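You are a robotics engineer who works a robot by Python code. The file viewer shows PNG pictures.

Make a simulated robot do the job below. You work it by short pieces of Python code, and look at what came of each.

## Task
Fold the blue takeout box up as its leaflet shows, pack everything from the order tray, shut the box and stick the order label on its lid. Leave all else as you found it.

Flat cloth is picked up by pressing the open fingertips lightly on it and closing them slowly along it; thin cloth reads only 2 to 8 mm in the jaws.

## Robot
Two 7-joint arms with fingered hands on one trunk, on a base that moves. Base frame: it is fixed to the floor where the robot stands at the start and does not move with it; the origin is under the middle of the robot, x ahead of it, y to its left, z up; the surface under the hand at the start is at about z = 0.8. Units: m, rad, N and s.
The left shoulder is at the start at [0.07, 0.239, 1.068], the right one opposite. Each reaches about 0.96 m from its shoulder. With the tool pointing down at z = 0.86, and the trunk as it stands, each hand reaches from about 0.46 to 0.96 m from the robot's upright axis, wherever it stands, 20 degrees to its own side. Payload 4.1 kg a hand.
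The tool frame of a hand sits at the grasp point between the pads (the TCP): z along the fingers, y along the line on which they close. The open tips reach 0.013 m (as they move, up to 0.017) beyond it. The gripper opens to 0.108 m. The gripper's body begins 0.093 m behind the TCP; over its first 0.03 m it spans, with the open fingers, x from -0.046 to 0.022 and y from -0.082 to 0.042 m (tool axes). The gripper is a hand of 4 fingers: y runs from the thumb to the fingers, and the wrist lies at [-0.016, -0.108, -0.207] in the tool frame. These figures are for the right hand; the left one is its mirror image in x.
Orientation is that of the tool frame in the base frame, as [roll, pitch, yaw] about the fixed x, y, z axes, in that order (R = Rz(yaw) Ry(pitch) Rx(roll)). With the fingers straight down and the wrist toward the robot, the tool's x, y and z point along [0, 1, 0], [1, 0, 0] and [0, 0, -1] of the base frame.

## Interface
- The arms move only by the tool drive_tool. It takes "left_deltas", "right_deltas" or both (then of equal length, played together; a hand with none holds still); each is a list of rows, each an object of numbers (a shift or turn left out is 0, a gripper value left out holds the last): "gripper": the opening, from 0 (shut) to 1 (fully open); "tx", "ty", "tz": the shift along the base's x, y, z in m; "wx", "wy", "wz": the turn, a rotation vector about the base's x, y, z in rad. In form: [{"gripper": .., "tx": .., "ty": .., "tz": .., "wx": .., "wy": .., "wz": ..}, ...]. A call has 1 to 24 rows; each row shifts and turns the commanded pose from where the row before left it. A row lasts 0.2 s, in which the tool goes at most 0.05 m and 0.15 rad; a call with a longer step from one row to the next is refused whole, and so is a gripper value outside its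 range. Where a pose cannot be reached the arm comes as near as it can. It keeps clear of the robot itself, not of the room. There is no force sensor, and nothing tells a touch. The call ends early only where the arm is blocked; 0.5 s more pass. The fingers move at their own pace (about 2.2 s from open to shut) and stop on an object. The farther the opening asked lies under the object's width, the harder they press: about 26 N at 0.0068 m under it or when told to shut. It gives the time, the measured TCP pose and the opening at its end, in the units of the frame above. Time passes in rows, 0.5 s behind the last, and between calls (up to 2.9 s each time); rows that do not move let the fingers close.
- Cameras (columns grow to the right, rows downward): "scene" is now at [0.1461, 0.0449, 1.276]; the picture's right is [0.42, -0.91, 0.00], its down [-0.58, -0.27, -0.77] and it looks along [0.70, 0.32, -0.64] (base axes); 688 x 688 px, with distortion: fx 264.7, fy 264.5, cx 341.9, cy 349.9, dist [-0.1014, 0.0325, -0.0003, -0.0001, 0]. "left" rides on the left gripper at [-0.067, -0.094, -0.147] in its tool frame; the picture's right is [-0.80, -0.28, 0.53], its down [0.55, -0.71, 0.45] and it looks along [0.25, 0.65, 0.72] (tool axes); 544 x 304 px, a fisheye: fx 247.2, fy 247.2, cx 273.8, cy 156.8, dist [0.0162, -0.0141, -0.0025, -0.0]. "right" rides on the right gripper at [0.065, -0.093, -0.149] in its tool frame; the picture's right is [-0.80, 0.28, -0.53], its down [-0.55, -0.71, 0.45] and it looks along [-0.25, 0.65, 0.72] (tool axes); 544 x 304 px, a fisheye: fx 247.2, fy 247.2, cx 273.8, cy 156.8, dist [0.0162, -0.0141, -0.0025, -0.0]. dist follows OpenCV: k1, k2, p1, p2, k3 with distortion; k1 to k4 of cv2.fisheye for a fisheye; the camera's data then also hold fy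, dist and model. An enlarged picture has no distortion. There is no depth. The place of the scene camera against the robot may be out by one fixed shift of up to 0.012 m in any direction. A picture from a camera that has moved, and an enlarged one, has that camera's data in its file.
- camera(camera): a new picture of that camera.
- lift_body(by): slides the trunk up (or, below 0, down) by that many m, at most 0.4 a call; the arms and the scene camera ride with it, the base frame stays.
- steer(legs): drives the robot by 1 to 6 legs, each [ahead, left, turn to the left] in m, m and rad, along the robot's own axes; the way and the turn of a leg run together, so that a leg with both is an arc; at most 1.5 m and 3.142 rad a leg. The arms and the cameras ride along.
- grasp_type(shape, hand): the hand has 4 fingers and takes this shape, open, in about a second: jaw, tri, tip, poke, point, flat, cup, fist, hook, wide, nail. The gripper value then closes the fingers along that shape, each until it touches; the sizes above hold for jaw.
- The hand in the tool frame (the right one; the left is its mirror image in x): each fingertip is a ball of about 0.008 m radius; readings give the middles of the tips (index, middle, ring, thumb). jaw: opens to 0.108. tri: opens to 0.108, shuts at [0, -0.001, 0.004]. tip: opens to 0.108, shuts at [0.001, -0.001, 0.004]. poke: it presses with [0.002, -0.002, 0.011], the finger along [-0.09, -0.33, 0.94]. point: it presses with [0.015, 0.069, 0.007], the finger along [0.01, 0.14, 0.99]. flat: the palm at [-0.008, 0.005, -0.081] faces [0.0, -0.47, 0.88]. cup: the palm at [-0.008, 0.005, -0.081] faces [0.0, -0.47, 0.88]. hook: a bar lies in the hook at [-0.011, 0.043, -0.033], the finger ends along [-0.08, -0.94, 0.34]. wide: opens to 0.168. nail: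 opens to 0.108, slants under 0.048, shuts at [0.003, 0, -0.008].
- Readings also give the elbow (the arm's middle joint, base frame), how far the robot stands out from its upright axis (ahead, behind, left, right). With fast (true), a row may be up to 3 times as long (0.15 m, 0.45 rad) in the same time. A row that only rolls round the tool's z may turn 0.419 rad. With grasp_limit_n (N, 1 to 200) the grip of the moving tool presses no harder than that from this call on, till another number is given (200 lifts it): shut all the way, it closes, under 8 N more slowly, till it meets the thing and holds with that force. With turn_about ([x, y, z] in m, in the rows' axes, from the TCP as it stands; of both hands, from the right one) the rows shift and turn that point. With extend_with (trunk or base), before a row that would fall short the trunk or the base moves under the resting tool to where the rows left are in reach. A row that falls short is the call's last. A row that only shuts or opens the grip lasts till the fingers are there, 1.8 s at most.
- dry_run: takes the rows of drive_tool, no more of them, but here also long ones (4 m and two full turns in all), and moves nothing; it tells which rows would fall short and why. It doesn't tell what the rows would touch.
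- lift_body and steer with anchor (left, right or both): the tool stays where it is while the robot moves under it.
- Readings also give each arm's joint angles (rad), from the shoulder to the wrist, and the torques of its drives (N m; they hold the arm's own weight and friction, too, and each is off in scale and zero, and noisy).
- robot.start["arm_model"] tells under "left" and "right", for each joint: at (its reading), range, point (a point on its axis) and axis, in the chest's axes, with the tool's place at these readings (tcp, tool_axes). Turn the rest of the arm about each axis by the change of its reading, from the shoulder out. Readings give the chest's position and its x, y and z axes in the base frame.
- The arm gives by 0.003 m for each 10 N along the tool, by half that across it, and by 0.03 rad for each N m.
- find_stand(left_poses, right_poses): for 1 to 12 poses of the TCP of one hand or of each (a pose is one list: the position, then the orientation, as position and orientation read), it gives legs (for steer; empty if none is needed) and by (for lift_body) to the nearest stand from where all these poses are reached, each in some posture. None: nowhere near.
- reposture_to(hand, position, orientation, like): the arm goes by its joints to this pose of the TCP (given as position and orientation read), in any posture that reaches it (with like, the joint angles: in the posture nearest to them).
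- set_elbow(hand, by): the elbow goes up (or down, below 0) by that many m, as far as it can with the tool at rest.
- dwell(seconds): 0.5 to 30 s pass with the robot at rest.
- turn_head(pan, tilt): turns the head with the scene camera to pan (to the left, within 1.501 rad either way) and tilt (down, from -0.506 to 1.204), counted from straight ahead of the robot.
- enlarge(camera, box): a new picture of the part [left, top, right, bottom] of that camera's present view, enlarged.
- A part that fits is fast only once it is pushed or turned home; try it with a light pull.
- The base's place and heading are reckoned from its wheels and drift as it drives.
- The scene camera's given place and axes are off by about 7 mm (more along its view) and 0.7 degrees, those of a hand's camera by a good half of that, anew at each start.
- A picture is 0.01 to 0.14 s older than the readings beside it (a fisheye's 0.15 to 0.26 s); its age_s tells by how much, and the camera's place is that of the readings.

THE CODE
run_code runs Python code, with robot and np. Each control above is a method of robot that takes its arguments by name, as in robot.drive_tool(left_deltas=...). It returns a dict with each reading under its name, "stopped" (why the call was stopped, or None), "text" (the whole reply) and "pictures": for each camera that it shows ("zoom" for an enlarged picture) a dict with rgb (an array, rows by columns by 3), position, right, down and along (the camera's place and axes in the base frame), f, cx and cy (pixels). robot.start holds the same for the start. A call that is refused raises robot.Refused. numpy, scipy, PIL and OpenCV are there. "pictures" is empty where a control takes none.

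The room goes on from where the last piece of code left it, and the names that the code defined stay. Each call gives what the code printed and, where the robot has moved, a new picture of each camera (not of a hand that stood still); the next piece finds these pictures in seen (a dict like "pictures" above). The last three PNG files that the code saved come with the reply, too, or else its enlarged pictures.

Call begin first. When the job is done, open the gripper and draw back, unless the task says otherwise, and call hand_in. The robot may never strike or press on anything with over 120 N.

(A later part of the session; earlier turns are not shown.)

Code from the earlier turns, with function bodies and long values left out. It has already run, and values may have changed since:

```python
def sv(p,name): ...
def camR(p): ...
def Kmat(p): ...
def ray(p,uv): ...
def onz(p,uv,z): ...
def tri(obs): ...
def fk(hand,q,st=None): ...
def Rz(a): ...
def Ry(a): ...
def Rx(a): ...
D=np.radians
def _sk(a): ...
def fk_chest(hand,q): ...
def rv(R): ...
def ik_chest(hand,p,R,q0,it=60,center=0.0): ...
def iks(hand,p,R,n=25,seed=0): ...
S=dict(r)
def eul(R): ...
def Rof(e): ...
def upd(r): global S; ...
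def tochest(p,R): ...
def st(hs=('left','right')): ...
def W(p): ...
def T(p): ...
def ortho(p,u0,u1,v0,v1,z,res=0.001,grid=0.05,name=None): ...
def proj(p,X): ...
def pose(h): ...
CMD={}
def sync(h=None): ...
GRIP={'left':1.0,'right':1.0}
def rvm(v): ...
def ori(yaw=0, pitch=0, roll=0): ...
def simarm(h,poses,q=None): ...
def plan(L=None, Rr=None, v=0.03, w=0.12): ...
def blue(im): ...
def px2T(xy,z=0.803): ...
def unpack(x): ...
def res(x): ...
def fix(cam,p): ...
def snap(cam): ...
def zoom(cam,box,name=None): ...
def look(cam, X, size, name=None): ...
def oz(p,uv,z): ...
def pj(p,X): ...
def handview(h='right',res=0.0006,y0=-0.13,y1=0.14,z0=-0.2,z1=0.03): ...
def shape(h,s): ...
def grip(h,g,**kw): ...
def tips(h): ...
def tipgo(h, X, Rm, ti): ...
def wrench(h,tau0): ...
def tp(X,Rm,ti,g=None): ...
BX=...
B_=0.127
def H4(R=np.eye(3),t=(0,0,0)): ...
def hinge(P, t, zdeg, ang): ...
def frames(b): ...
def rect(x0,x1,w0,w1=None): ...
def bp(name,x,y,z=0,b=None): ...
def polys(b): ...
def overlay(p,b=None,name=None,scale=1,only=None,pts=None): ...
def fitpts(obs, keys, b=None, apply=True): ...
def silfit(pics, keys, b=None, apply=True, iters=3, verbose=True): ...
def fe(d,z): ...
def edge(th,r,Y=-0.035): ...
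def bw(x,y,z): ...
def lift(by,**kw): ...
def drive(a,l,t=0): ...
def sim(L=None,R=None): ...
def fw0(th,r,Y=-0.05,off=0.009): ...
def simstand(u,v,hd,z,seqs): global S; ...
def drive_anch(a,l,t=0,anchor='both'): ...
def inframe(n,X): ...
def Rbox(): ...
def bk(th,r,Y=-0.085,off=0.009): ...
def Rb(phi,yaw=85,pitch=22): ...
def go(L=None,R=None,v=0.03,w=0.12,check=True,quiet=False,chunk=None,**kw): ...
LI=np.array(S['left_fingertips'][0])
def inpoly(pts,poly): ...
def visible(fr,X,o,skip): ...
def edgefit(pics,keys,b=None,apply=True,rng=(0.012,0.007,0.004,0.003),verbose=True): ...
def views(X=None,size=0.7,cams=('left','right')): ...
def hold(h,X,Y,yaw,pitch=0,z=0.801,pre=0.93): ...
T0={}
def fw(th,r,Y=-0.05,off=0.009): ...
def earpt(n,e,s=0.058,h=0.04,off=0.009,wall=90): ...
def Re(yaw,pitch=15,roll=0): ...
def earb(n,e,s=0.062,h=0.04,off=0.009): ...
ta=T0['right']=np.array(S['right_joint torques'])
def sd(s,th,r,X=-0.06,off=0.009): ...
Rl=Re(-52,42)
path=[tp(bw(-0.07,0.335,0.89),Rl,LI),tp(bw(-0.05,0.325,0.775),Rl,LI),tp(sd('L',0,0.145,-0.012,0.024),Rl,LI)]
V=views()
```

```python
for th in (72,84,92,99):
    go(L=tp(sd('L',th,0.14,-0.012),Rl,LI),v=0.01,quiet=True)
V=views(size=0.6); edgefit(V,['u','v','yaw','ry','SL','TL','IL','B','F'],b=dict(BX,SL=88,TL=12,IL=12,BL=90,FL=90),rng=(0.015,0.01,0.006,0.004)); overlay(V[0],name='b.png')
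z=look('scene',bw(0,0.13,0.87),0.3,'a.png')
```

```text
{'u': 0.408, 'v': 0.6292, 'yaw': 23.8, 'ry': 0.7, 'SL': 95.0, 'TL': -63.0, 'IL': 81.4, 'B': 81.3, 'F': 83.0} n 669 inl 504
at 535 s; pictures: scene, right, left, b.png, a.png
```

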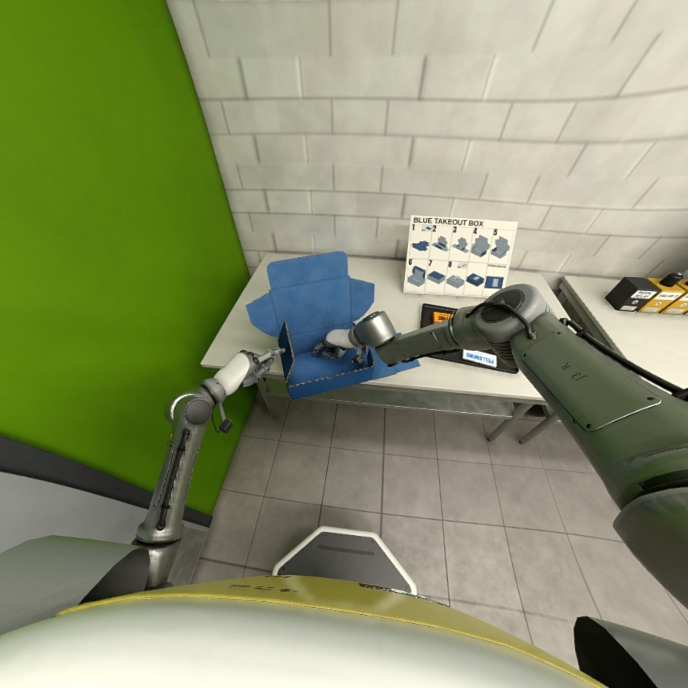

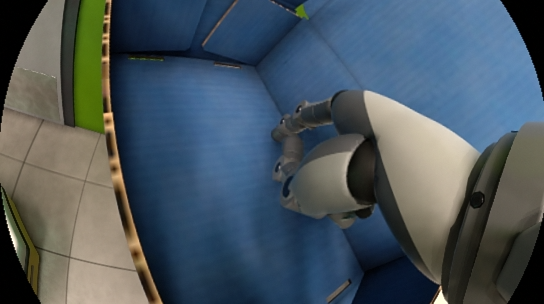

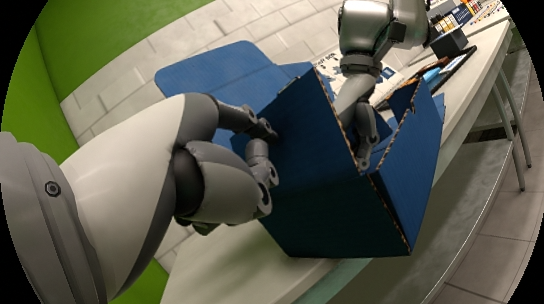

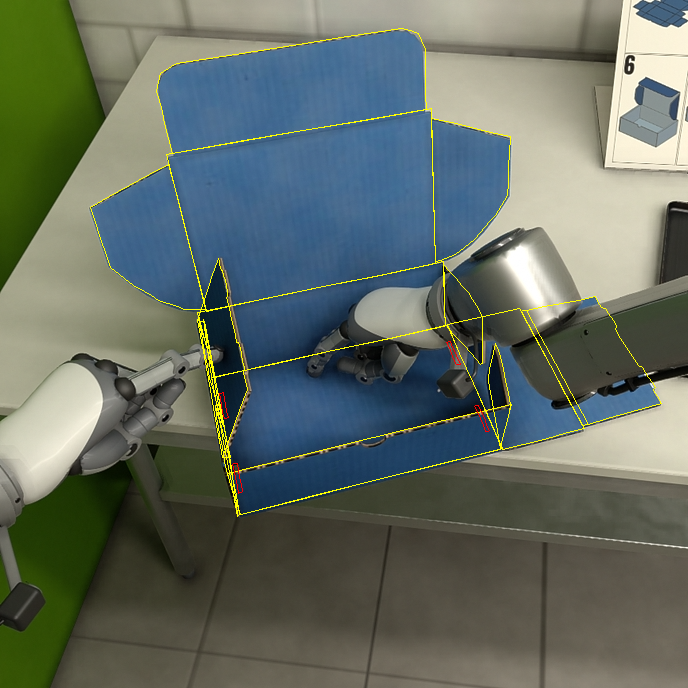

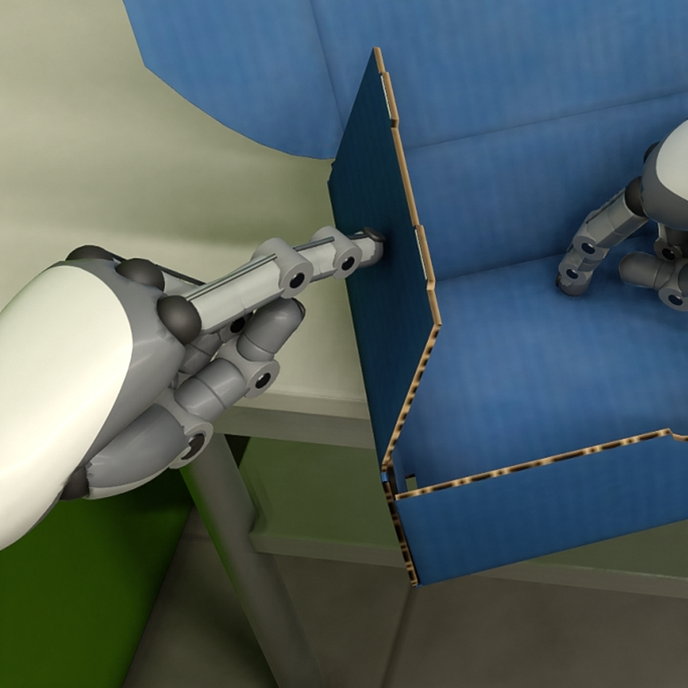

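```python
go(L=[tp(sd('L',th,0.14,-0.012),Rl,LI) for th in (88,75,62,50,40)],v=0.015,quiet=True)
V=views(size=0.6); edgefit(V,['u','v','yaw','SL','IL','B','F','BL','FL','LID'],b=dict(BX,SL=52,TL=2,IL=2,BL=82,FL=82,ry=0,B=84,F=86),rng=(0.02,0.012,0.006,0.004)); BX['ry']=0; BX['TL']=2; overlay(V[0],name='b.png'); overlay(V[2],name='a.png',scale=1.5)
```

```text
{'u': 0.4085, 'v': 0.6296, 'yaw': 23.6, 'SL': 53.1, 'IL': 4.3, 'B': 83.3, 'F': 83.3, 'BL': 83.3, 'FL': 87.0, 'LID': -5.7} n 616 inl 447
at 539 s; pictures: scene, right, left, b.png, a.png
```

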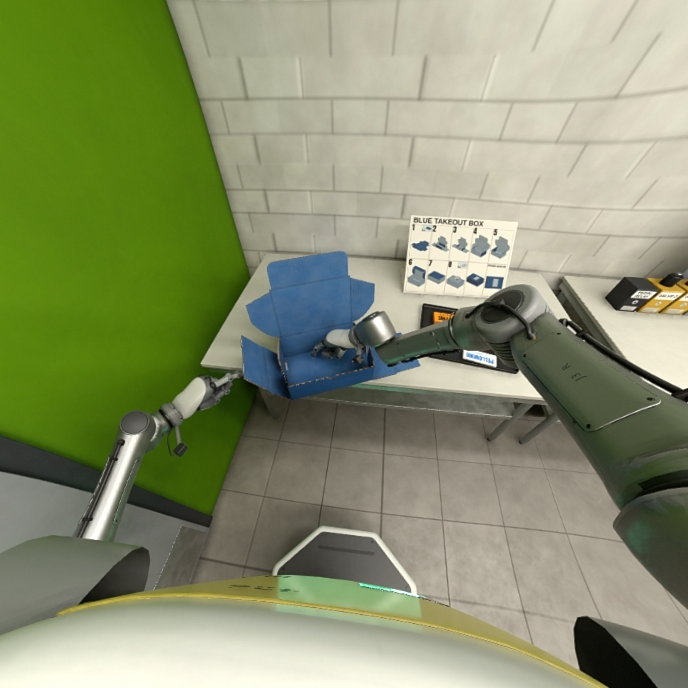

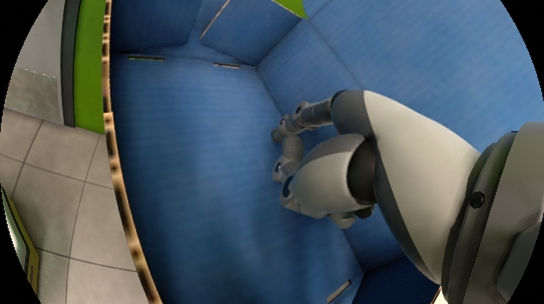

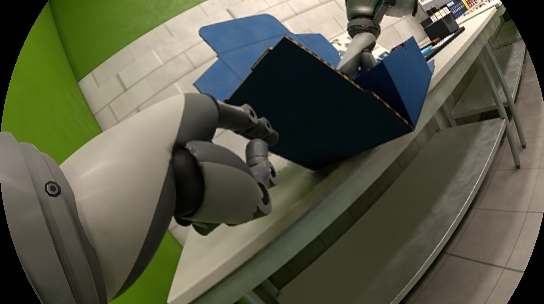

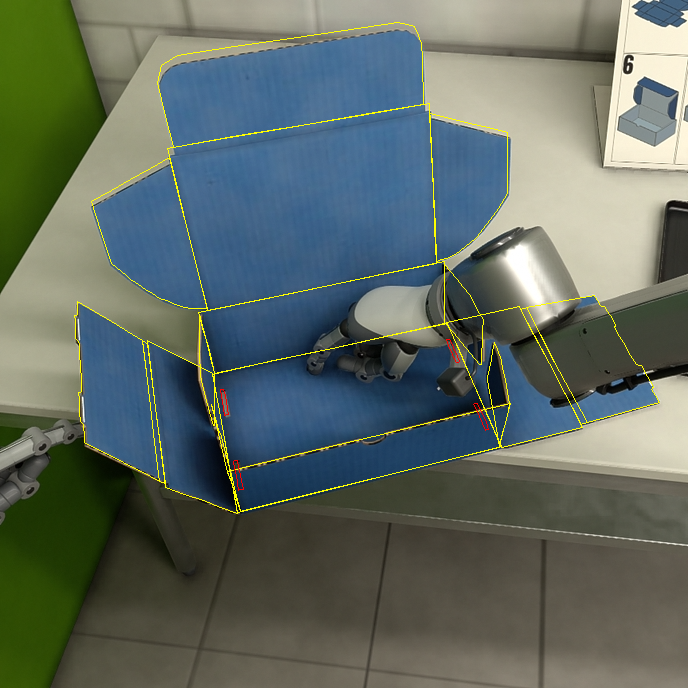

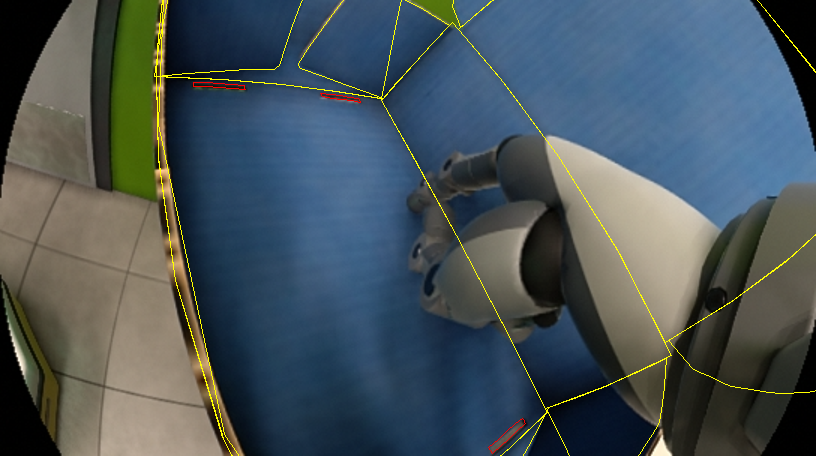

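```python
go(L=tp(bw(-0.05,0.275,0.90),Re(-52,42),LI),quiet=True)
shape('left','jaw')
JT={}
for g in (0.1,0.2,0.4,0.6,0.8,1.0):
    grip('left',g); upd(robot.dwell(seconds=0.5)); JT[g]=np.array(S['left_fingertips']); print(g,S['left_finger_gap'],JT[g].ravel())
go(R=(CMD['right'][0]+[0,0,0.03],None))
sync('right')
hold('right',0.025,-0.015,55,0,z=0.80,pre=0.835)
V=views(size=0.6); edgefit(V,['u','v','yaw','SL','IL','B','F','LID'],b=dict(BX,LID=1),rng=(0.01,0.006,0.004)); overlay(V[0],name='b.png')
```

```text
0.1 0.0101 [-0.0079  0.0131  0.0058  0.0106  0.0131  0.0043  0.0268  0.0142 -0.0003 -0.0005 -0.0146  0.0035]
0.2 0.0197 [-0.0077  0.0182  0.0044  0.0097  0.0181  0.004   0.0268  0.019  -0.0002  0.0009 -0.019   0.0035]
0.4 0.0405 [-0.0076  0.0296  0.0054  0.0086  0.0291  0.0035  0.0265  0.0301  0.0002  0.0025 -0.0296  0.003 ]
0.6 0.0622 [-0.0078  0.0397  0.0047  0.0085  0.0398  0.0039  0.0277  0.0396 -0.0001  0.004  -0.0397  0.0027]
0.8 0.0886 [-0.0081  0.0499  0.0056  0.0094  0.0509  0.0045  0.027   0.0511 -0.0004  0.0061 -0.0511  0.0027]
1.0 0.105 [-0.0088  0.0612  0.0037  0.0084  0.0616  0.0042  0.028   0.0624  0.0011  0.0075 -0.0607  0.0021]
right at [0.4369 0.6062 0.8263] err mm [-1.2 -1.1 -0.7] deg [ 0.1 -0.  -0. ] gap 0.1036 elb [0.24 0.27 1.24]
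hold right [ 0.0265 -0.0171  0.0069] [-3.4789 -6.4658 17.9497] [0.24 0.27 1.23]
{'u': 0.4084, 'v': 0.6299, 'yaw': 23.6, 'SL': 52.8, 'IL': 3.8, 'B': 83.2, 'F': 83.2, 'LID': -5.5} n 672 inl 460
at 553 s; pictures: scene, right, left, b.png
```

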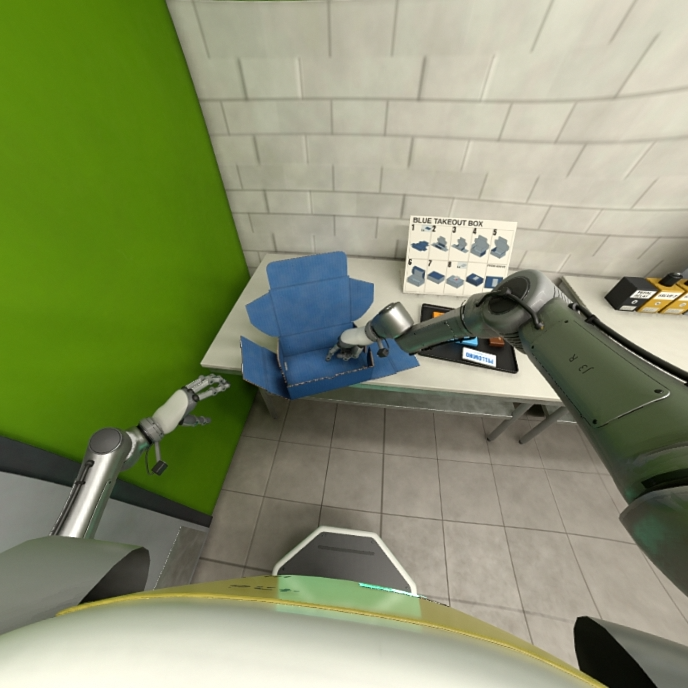

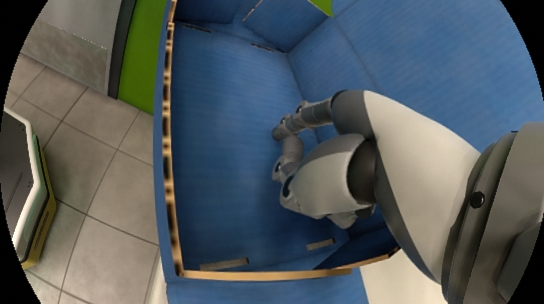

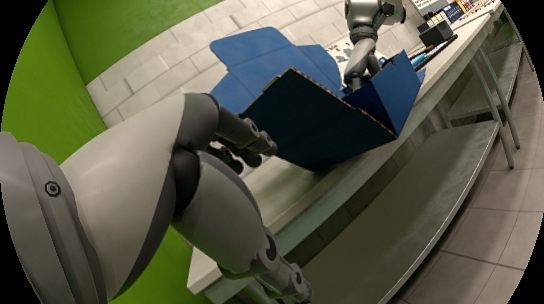

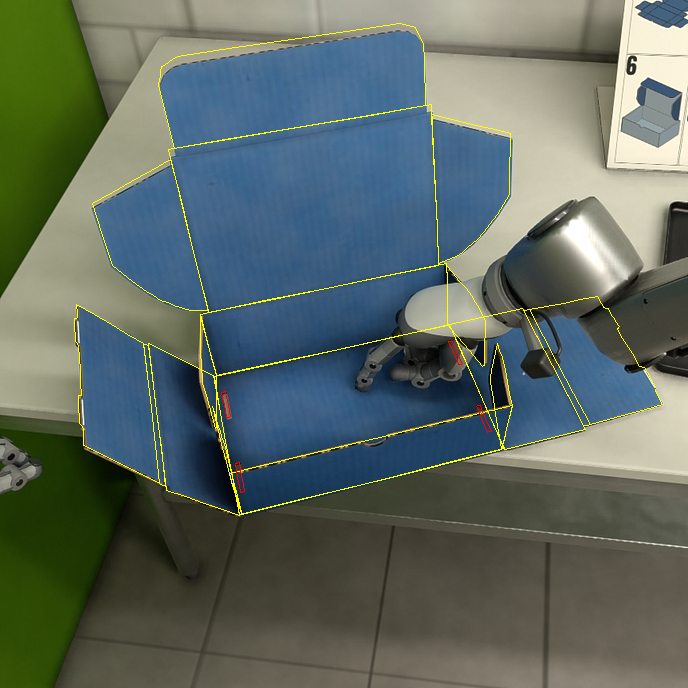

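```python
BX['LID']=1; BX['B']=82.5
def wh(s,w,h,X=0.0): return bp('base',X,(B_-w)*(1 if s=='L' else -1),h)
def fing(tau,r,off=0.009):
    t_=D(tau); return np.array([0.0065*np.sin(t_/2)+r*np.sin(t_)-off*np.cos(t_),0.084+0.0065*np.cos(t_/2)+r*np.cos(t_)+off*np.sin(t_)])
def cpose(s,f,p,g,yaw=90,X=-0.005):
    sg=1 if s=='L' else -1
    return tp(wh(s,f[0],f[1],X),Re(-sg*yaw,p),[0.009*sg,0.008+0.0535*g,0.004],g)
def cg(s,tau,r=0.054,ht=0.036,pmax=52,pmin=0,yaw=90,X=-0.005,wt=-0.009,dw=0):
    f=fing(tau,r); d=f-[wt,ht]; p=np.clip(np.degrees(np.arctan2(d[1],d[0])),pmin,pmax)
    g=np.clip((d[0]/np.cos(D(p))-0.016)/0.107,0,1)
    return cpose(s,f+[dw,0],p,round(float(g),3),yaw,X)
def arc(th,r=0.14,off=0.009): t_=D(th); return np.array([-r*np.cos(t_)-off*np.sin(t_),r*np.sin(t_)-off*np.cos(t_)])
pathA=[cpose('L',arc(46),46,1.0,58),cpose('L',arc(60),48,1.0,62),cpose('L',arc(75),50,1.0,70),cpose('L',arc(88),52,1.0,78),cpose('L',fing(20,0.052),52,1.0,84)]
pathB=[cg('L',t_,yaw=yw) for t_,yw in ((35,88),(50,90),(65,90),(80,90),(90,90))]
pathC=[cg('L',t_) for t_ in (105,120,135,150,165,180)]
sim(L=pathA); sim(L=pathA+pathB+pathC)
print([(p[2]) for p in pathB+pathC])
go(L=pathA[0],v=0.015,w=0.08); print(S['stands out'])
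go(L=pathA[1:],v=0.012,w=0.06); print(S['stands out'])
sv(snap('left'),'c.png')
go(L=pathB[:3],v=0.008,w=0.05)
V=views(size=0.5); edgefit(V,['u','v','yaw','SL','IL'],b=dict(BX,SL=90,TL=33,IL=33,BL=90,FL=90),rng=(0.015,0.01,0.006,0.004)); overlay(V[0],name='b.png'); overlay(V[1],name='a.png',scale=1.5); print(inframe('base',tips('left')))
```

```text
left [ 0.08    0.4928  0.129   1.6324  1.9508 -1.1464 -1.3496] {'err': 0.0, 'maxv': 1.011, 'minz': 9.0, 'mg': 0.562, 'dq': 0.082}
left [ 0.3679  0.6492 -0.4403  1.7623  1.1238 -1.2363 -0.615 ] {'err': 0.0, 'maxv': 1.011, 'minz': 0.941, 'mg': 0.562, 'dq': 0.086}
[0.375, 0.569, 0.725, 0.75, 0.705, 0.626, 0.535, 0.434, 0.324, 0.207, 0.079]
left at [0.2691 0.8573 0.8528] err mm [ 0.4 -0.3 -1.2] deg [0.  0.2 0.1] gap 0.105 elb [-0.24  0.91  0.96]
[0.729, 0.289, 0.55, 0.323]
left at [0.3272 0.7661 0.8977] err mm [-1.9  0.2  0.4] deg [-0.4 -0.2 -0.2] gap 0.104 elb [-0.11  0.93  0.96]
[0.73, 0.289, 0.517, 0.323]
left at [0.3504 0.7241 0.8873] err mm [-1.  -1.3  0.2] deg [-0.2 -0.3  0. ] gap 0.0799 elb [-0.07  0.91  0.97]
{'u': 0.4084, 'v': 0.6303, 'yaw': 23.6, 'SL': 89.3, 'IL': 33.3} n 506 inl 370
[[-0.0251  0.0758  0.1225]
 [-0.0057  0.0759  0.124 ]
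 [ 0.0112  0.08    0.1227]
 [-0.0109  0.1358  0.0475]]
at 561 s; pictures: scene, left, c.png, b.png, a.png
```

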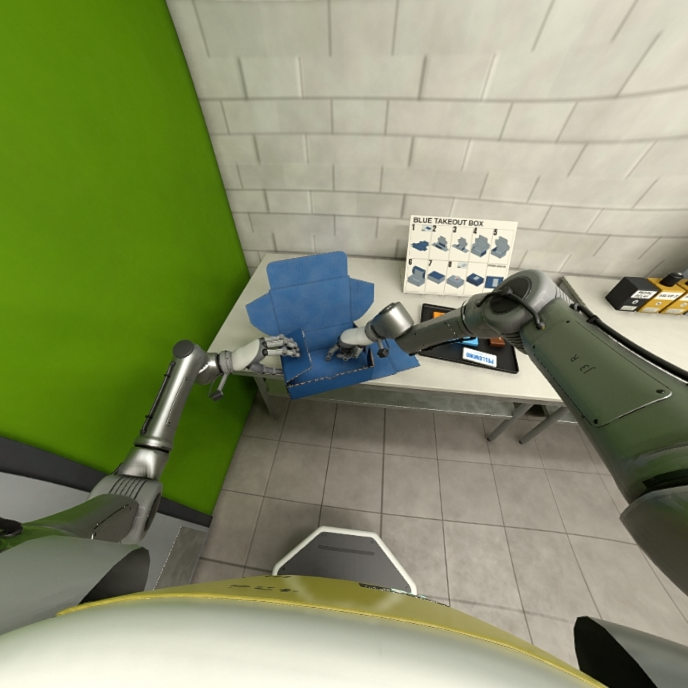

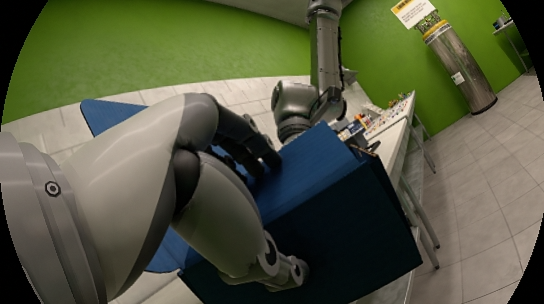

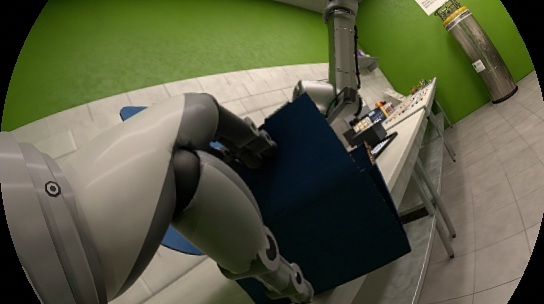

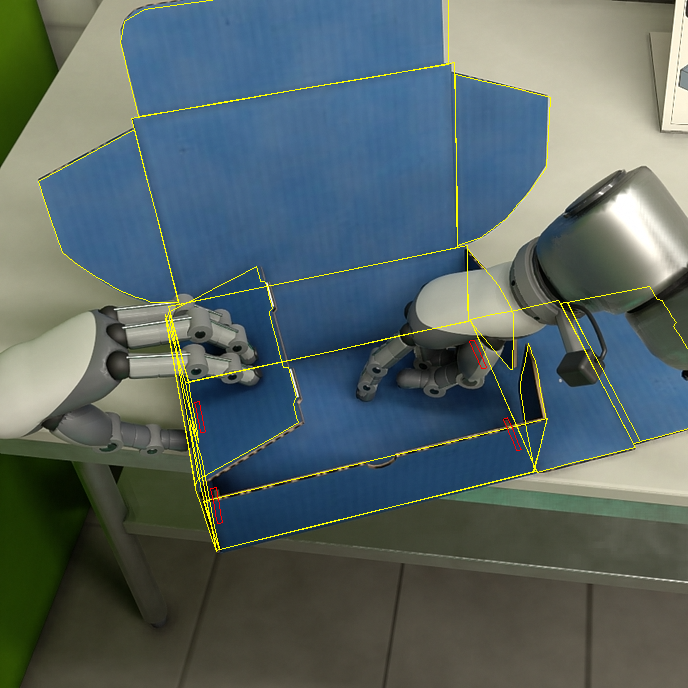

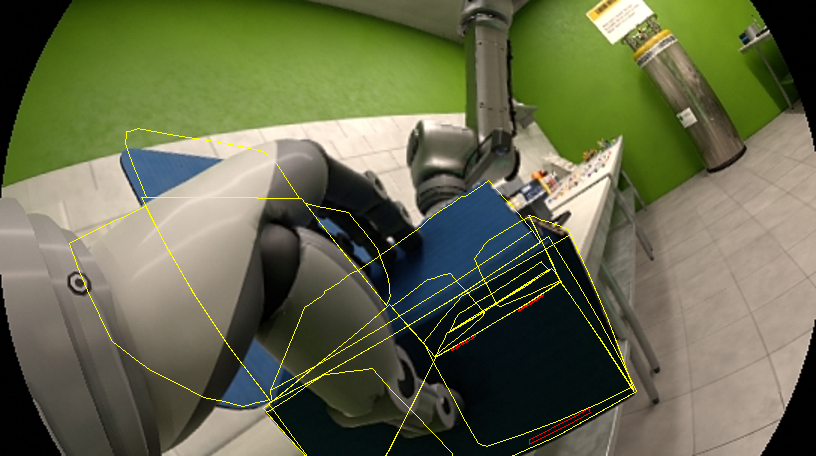

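```python
go(L=[cg('L',t_) for t_ in (80,92,105)],v=0.008,w=0.05); print(inframe('base',tips('left')))
sv(look('scene',bw(0,0.09,0.87),0.3),'c.png')
go(L=[cg('L',t_) for t_ in (115,125,135)],v=0.006,w=0.05); print(inframe('base',tips('left')))
V=views(size=0.5); edgefit(V,['u','v','yaw','SL','IL','F','B'],b=dict(BX,SL=90,TL=68,IL=67),rng=(0.012,0.006,0.004)); overlay(V[0],name='b.png'); overlay(V[2],name='a.png',scale=1.5)
```

```text
left at [0.3522 0.7209 0.8634] err mm [-1.7  1.  -0.3] deg [-0.1 -0.1 -0.1] gap 0.0644 elb [-0.06  0.93  0.98]
[[-0.0242  0.0685  0.082 ]
 [-0.0051  0.0694  0.0826]
 [ 0.0115  0.072   0.0829]
 [-0.0113  0.1346  0.0389]]
left at [0.3522 0.7242 0.8491] err mm [-0.3  1.  -1. ] deg [0.2 0.  0.1] gap 0.0498 elb [-0.04  0.95  1.  ]
[[-0.0223  0.077   0.0535]
 [-0.004   0.0752  0.0554]
 [ 0.0133  0.0795  0.0573]
 [-0.0121  0.1357  0.0374]]
{'u': 0.4074, 'v': 0.6297, 'yaw': 24.0, 'SL': 89.3, 'IL': 71.7, 'F': 85.4, 'B': 84.1} n 526 inl 356
at 566 s; pictures: scene, left, c.png, b.png, a.png
```

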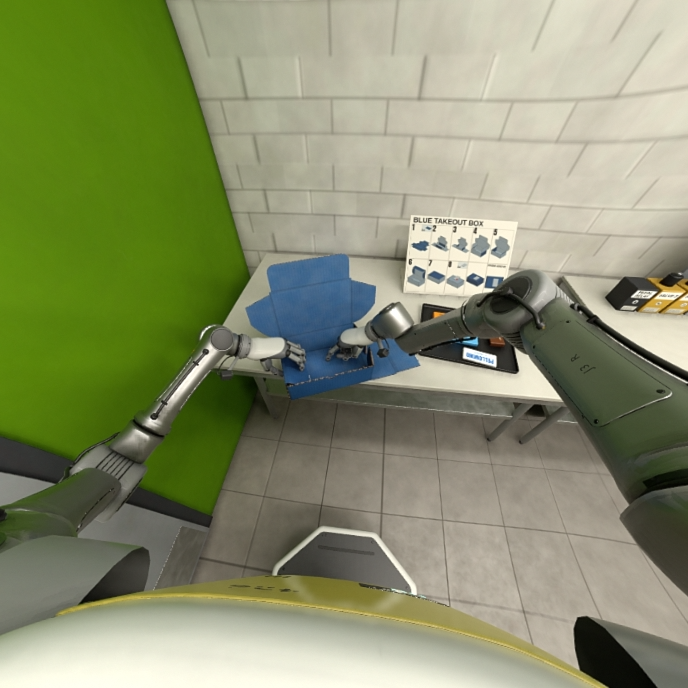

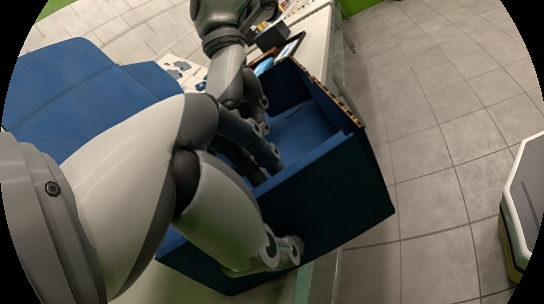

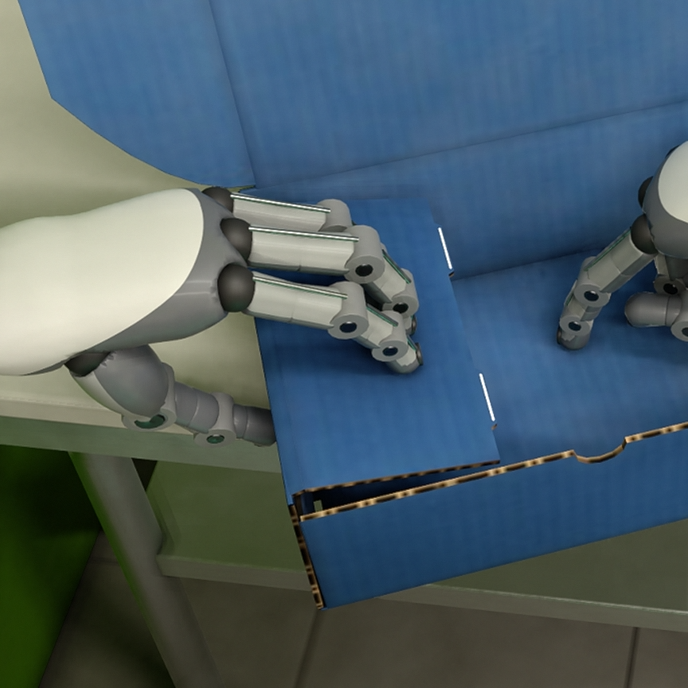

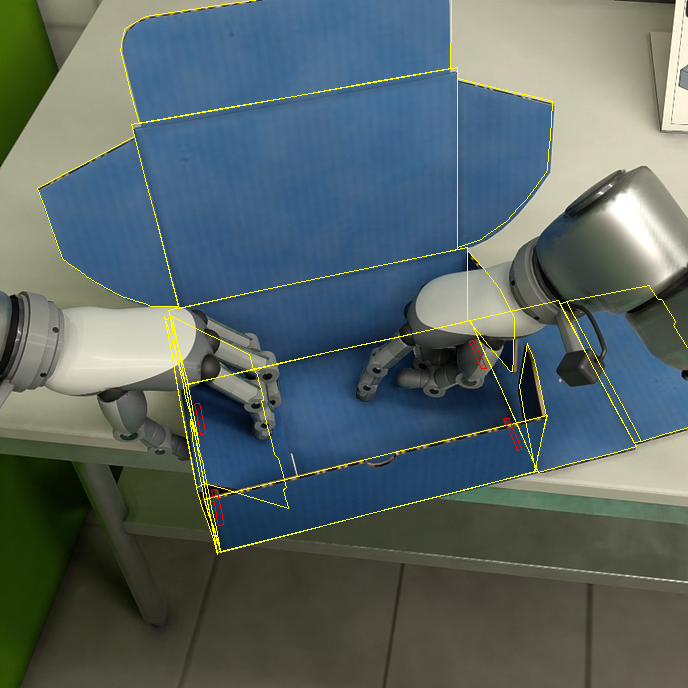

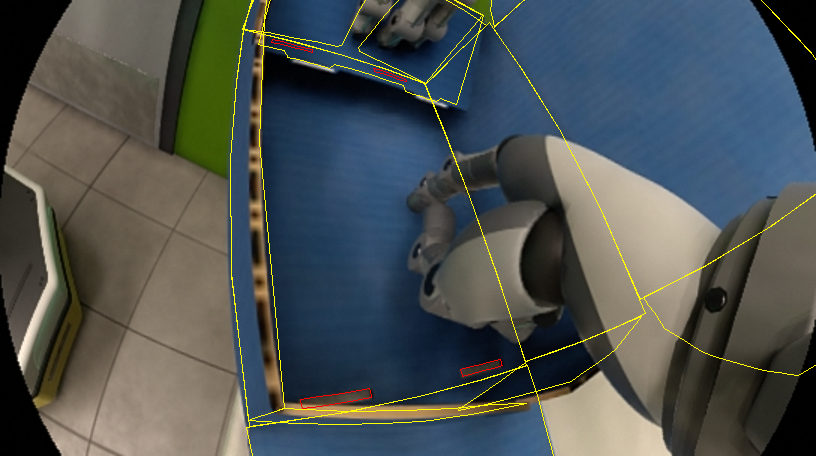

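```python
for t_ in (146,156,165):
    go(L=cg('L',t_),v=0.006,w=0.05,quiet=True); print(t_,GRIP['left'],S['left_finger_gap'],inframe('base',tips('left'))[[1,3]].ravel())
look('right',bw(0,0.11,0.82),0.22,'a.png')
for t_ in (173,181):
    go(L=cg('L',t_),v=0.006,w=0.05,quiet=True); print(t_,GRIP['left'],S['left_finger_gap'],inframe('base',tips('left'))[[1,3]].ravel())
look('right',bw(0,0.11,0.82),0.22,'b.png')
look('scene',bw(0,0.11,0.85),0.25,'c.png')
```

```text
146 0.354 0.0439 [-0.0031  0.0802  0.0461 -0.0107  0.1369  0.0379]
156 0.277 0.0329 [-0.0033  0.0931  0.0394 -0.013   0.1335  0.0369]
165 0.207 0.0248 [-0.0022  0.1008  0.0371 -0.012   0.134   0.0373]
173 0.14 0.0231 [-0.0052  0.1013  0.0354 -0.0142  0.1332  0.0374]
181 0.071 0.0223 [-0.0035  0.1031  0.0373 -0.0131  0.1341  0.0376]
at 570 s; pictures: scene, left, a.png, b.png, c.png
```

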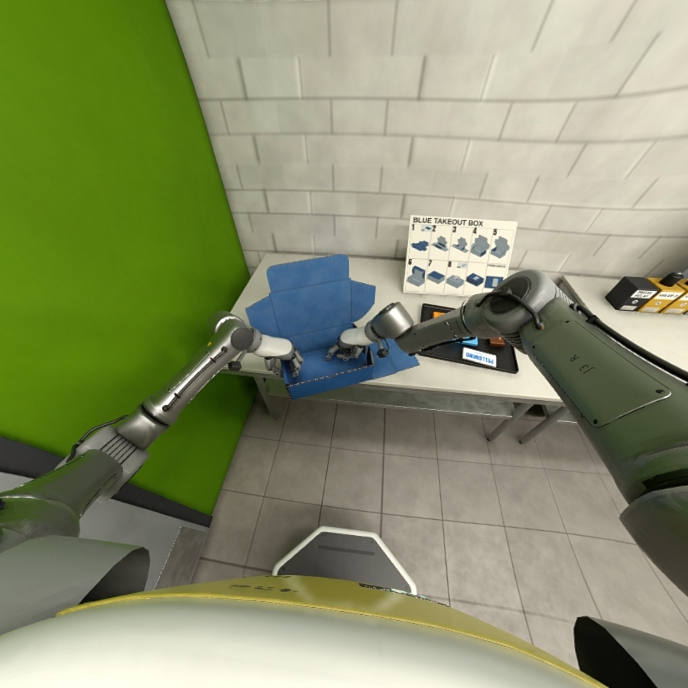

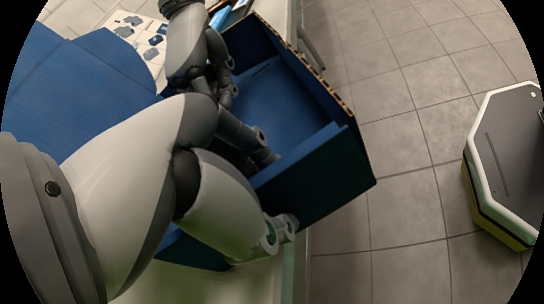

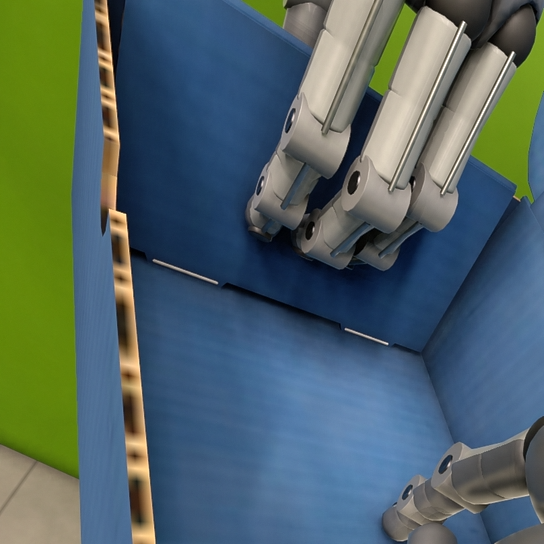

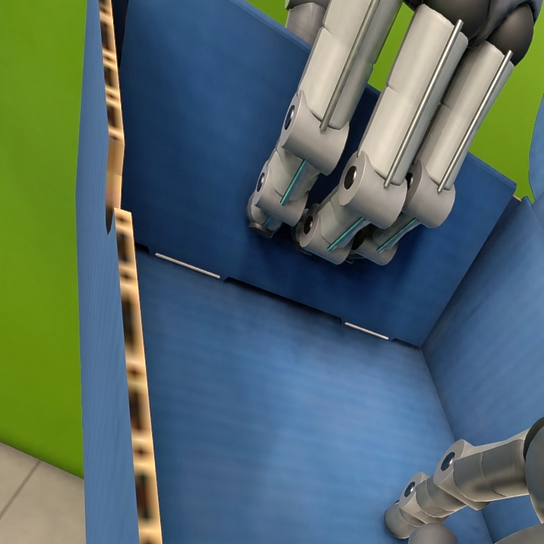

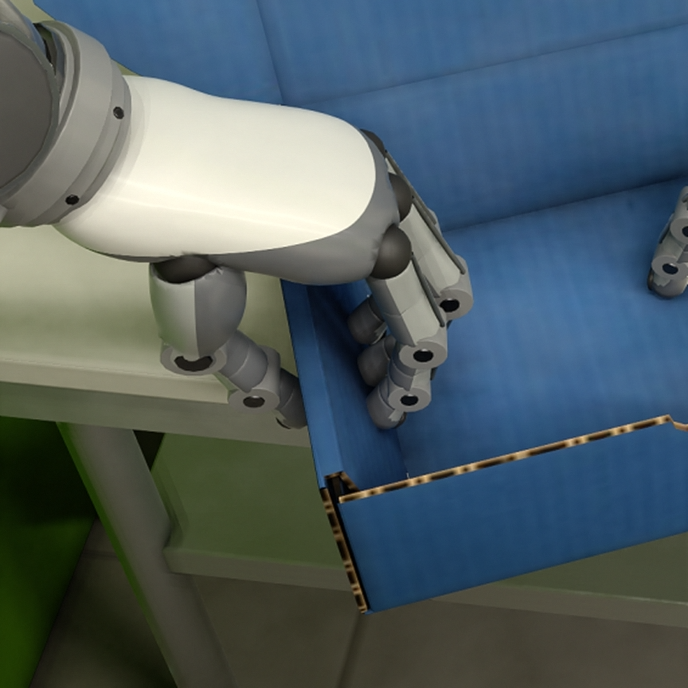

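```python
BX.update(SL=90,TL=90,IL=78)
a=look('scene',bw(-0.082,0.122,0.88),0.07); overlay(a,name='a.png',only=['SL','TL','IL','F','FL'])
b=look('left',bw(-0.075,0.122,0.88),0.06,'b.png')
c=look('right',bw(0.0,0.105,0.805),0.16); overlay(c,name='c.png',scale=1.4,only=['IL','slot0','slot2','base'])
print(S['left_fingertips'],S['left_finger_gap'],wrench('right',T0['right']))
```

```text
[[-0.0098, 0.0182, 0.0032], [0.0095, 0.0179, 0.0018], [0.027, 0.0171, -0.0012], [-0.0002, -0.013, 0.0012]] 0.0223 [-0.7828 -2.5351 15.8795]
at 570 s; pictures: a.png, b.png, c.png
```

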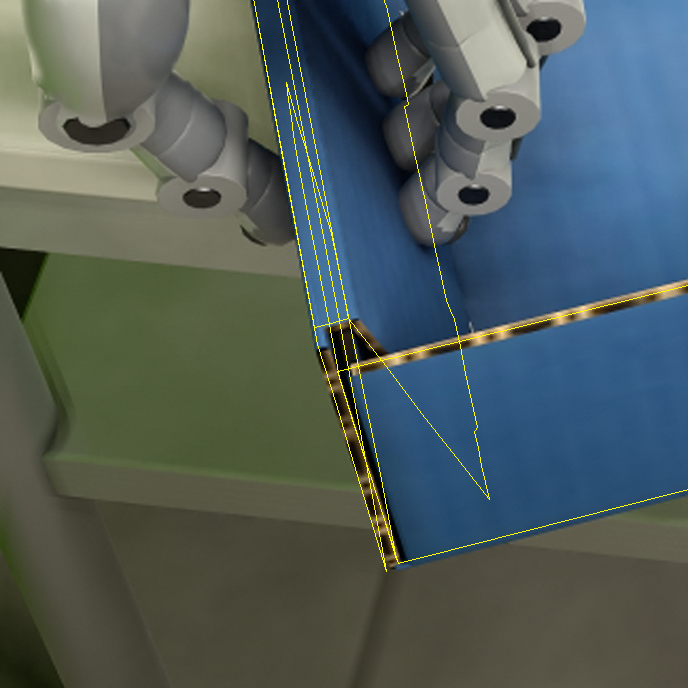

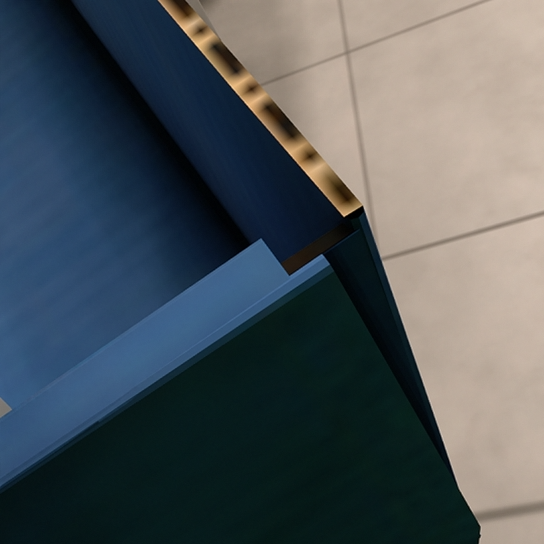

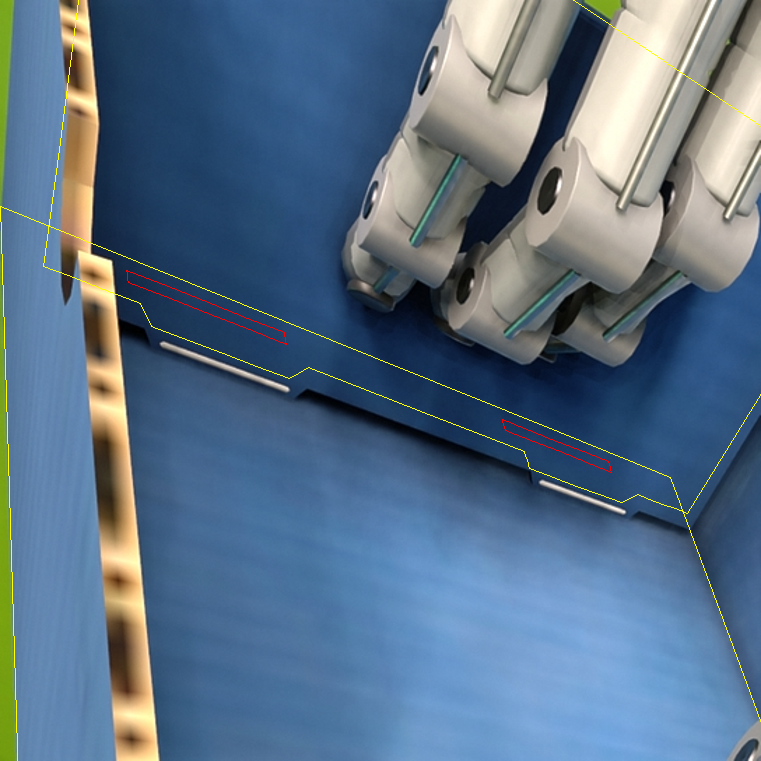

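```python
def rep(tag): 
    ft=np.array(S['left_fingertips']); print(tag,S['left_finger_gap'],inframe('base',tips('left'))[[0,1,2,3]][:,1:].ravel(),(pose('left')[0]-CMD['left'][0]).round(4),np.degrees(rv(Rbox().T@pose('left')[1]@CMD['left'][1].T@Rbox())).round(1))
grip('left',0.0); upd(robot.dwell(seconds=1)); rep('shut')
TL_=np.array([0,-0.013,0.0015]); Xt=CMD['left'][0]+CMD['left'][1]@TL_; print(inframe('base',Xt))
for p_ in (4,8,12):
    go(L=tp(Xt,Re(-90,p_),TL_),w=0.03,quiet=True); rep(p_)
c=look('right',bw(0.0,0.105,0.815),0.18); overlay(c,name='c.png',scale=1.3,only=['slot0','slot2'])
```

```text
shut 0.0215 [0.1035 0.0358 0.1038 0.0368 0.1038 0.0405 0.1339 0.0378] [ 0.002  -0.0019  0.0051] [-0.6 -0.3 -0.3]
[[-0.014   0.1372  0.0323]]
4 0.0211 [0.1077 0.0364 0.1075 0.0372 0.1067 0.0393 0.1345 0.0351] [0.0022 0.0006 0.0028] [-0.2 -0.2  0.1]
8 0.0196 [0.1087 0.0391 0.1091 0.0397 0.1078 0.042  0.1341 0.0374] [0.0023 0.0015 0.0035] [-0.2 -0.1 -0.2]
12 0.0182 [0.1141 0.037  0.1125 0.0391 0.1129 0.0422 0.1335 0.0367] [0.0006 0.0028 0.0011] [ 0.2  0.1 -0.2]
at 576 s; pictures: scene, right, left, c.png
```

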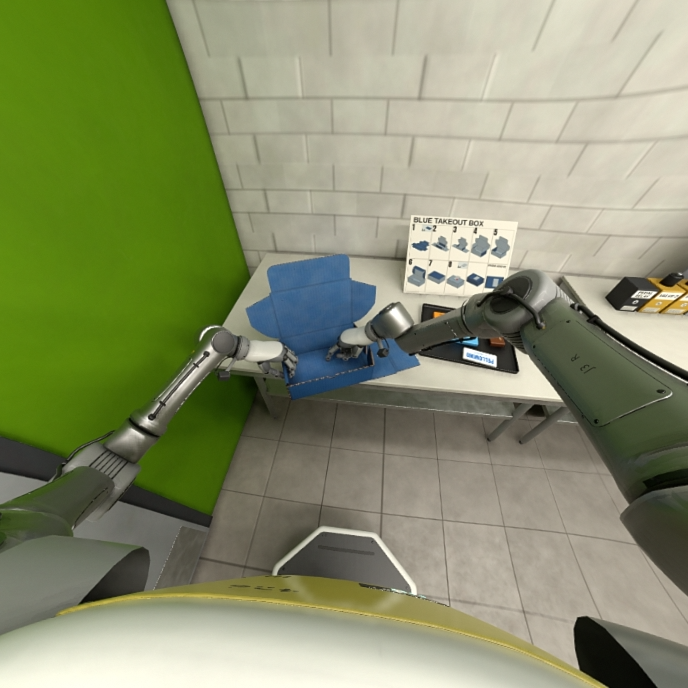

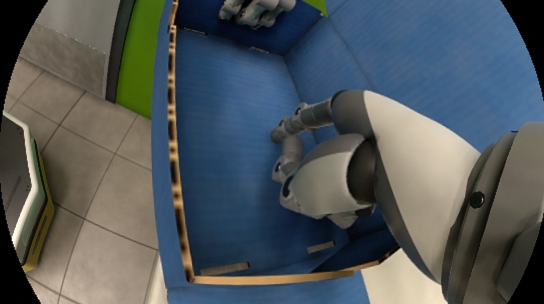

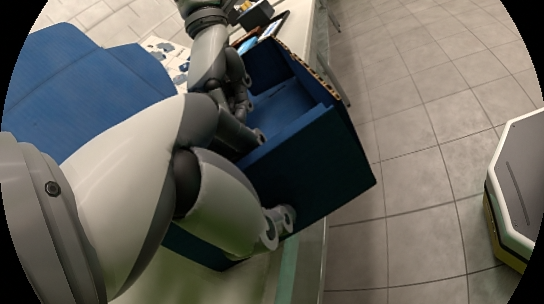

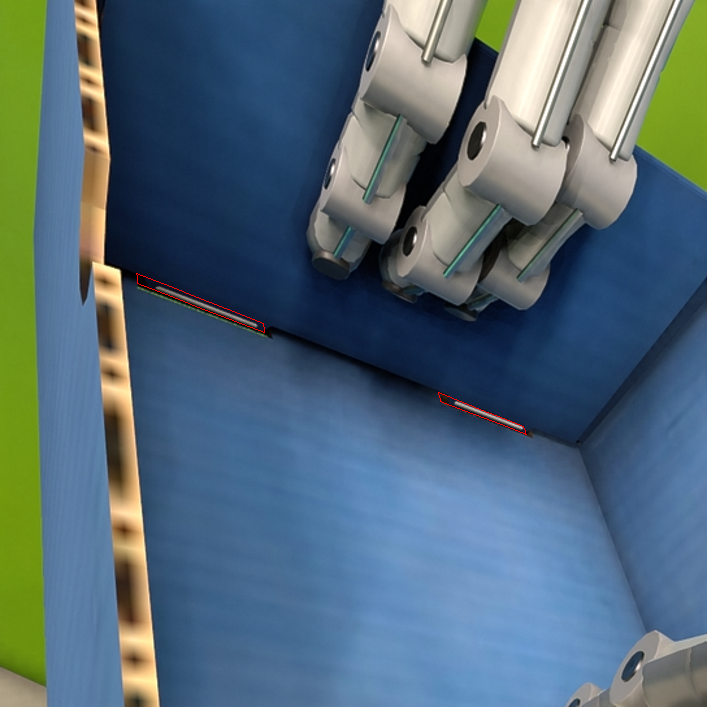

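```python
Xc=tips('left')[[1,3]].mean(0); pL,RL=pose('left'); TC=RL.T@(Xc-pL); print(inframe('base',Xc),TC)
for p_ in (8,4,0):
    go(L=tp(Xc+[0,0,-0.001*(12-p_)/4],Re(-90,p_),TC),w=0.03,quiet=True); rep(p_)
c=look('right',bw(0.0,0.12,0.805),0.14,'a.png')
grip('left',0.2); upd(robot.dwell(seconds=0.6)); rep('open.2')
grip('left',0.35); upd(robot.dwell(seconds=0.6)); rep('open.35')
c=look('right',bw(0.0,0.12,0.805),0.14,'b.png')
look('scene',bw(0,0.11,0.85),0.25,'c.png')
```

```text
[[-0.0083  0.123   0.0379]] [0.004  0.0041 0.0006]
8 0.0155 [0.1142 0.0352 0.1132 0.0363 0.1133 0.0384 0.1336 0.0361] [ 0.      0.0001 -0.0003] [-0.1  0.2 -0.2]
4 0.0152 [0.1141 0.0344 0.1139 0.0362 0.1123 0.0393 0.134  0.0361] [ 0.0002 -0.0001  0.0005] [-0.2  0.2 -0.3]
0 0.0152 [0.114  0.0335 0.1132 0.0366 0.1135 0.0379 0.1337 0.0366] [ 0.0002 -0.0004  0.0013] [-0.2  0.1 -0.4]
open.2 0.0221 [0.1095 0.0305 0.1099 0.0309 0.1097 0.0342 0.1366 0.032 ] [ 0.0002 -0.0001 -0.002 ] [ 0.1  0.1 -0.1]
open.35 0.0369 [0.1005 0.0282 0.1006 0.0287 0.0994 0.0326 0.1539 0.0299] [ 0.0002  0.     -0.0021] [ 0.1  0.1 -0.1]
at 582 s; pictures: scene, left, a.png, b.png, c.png
```

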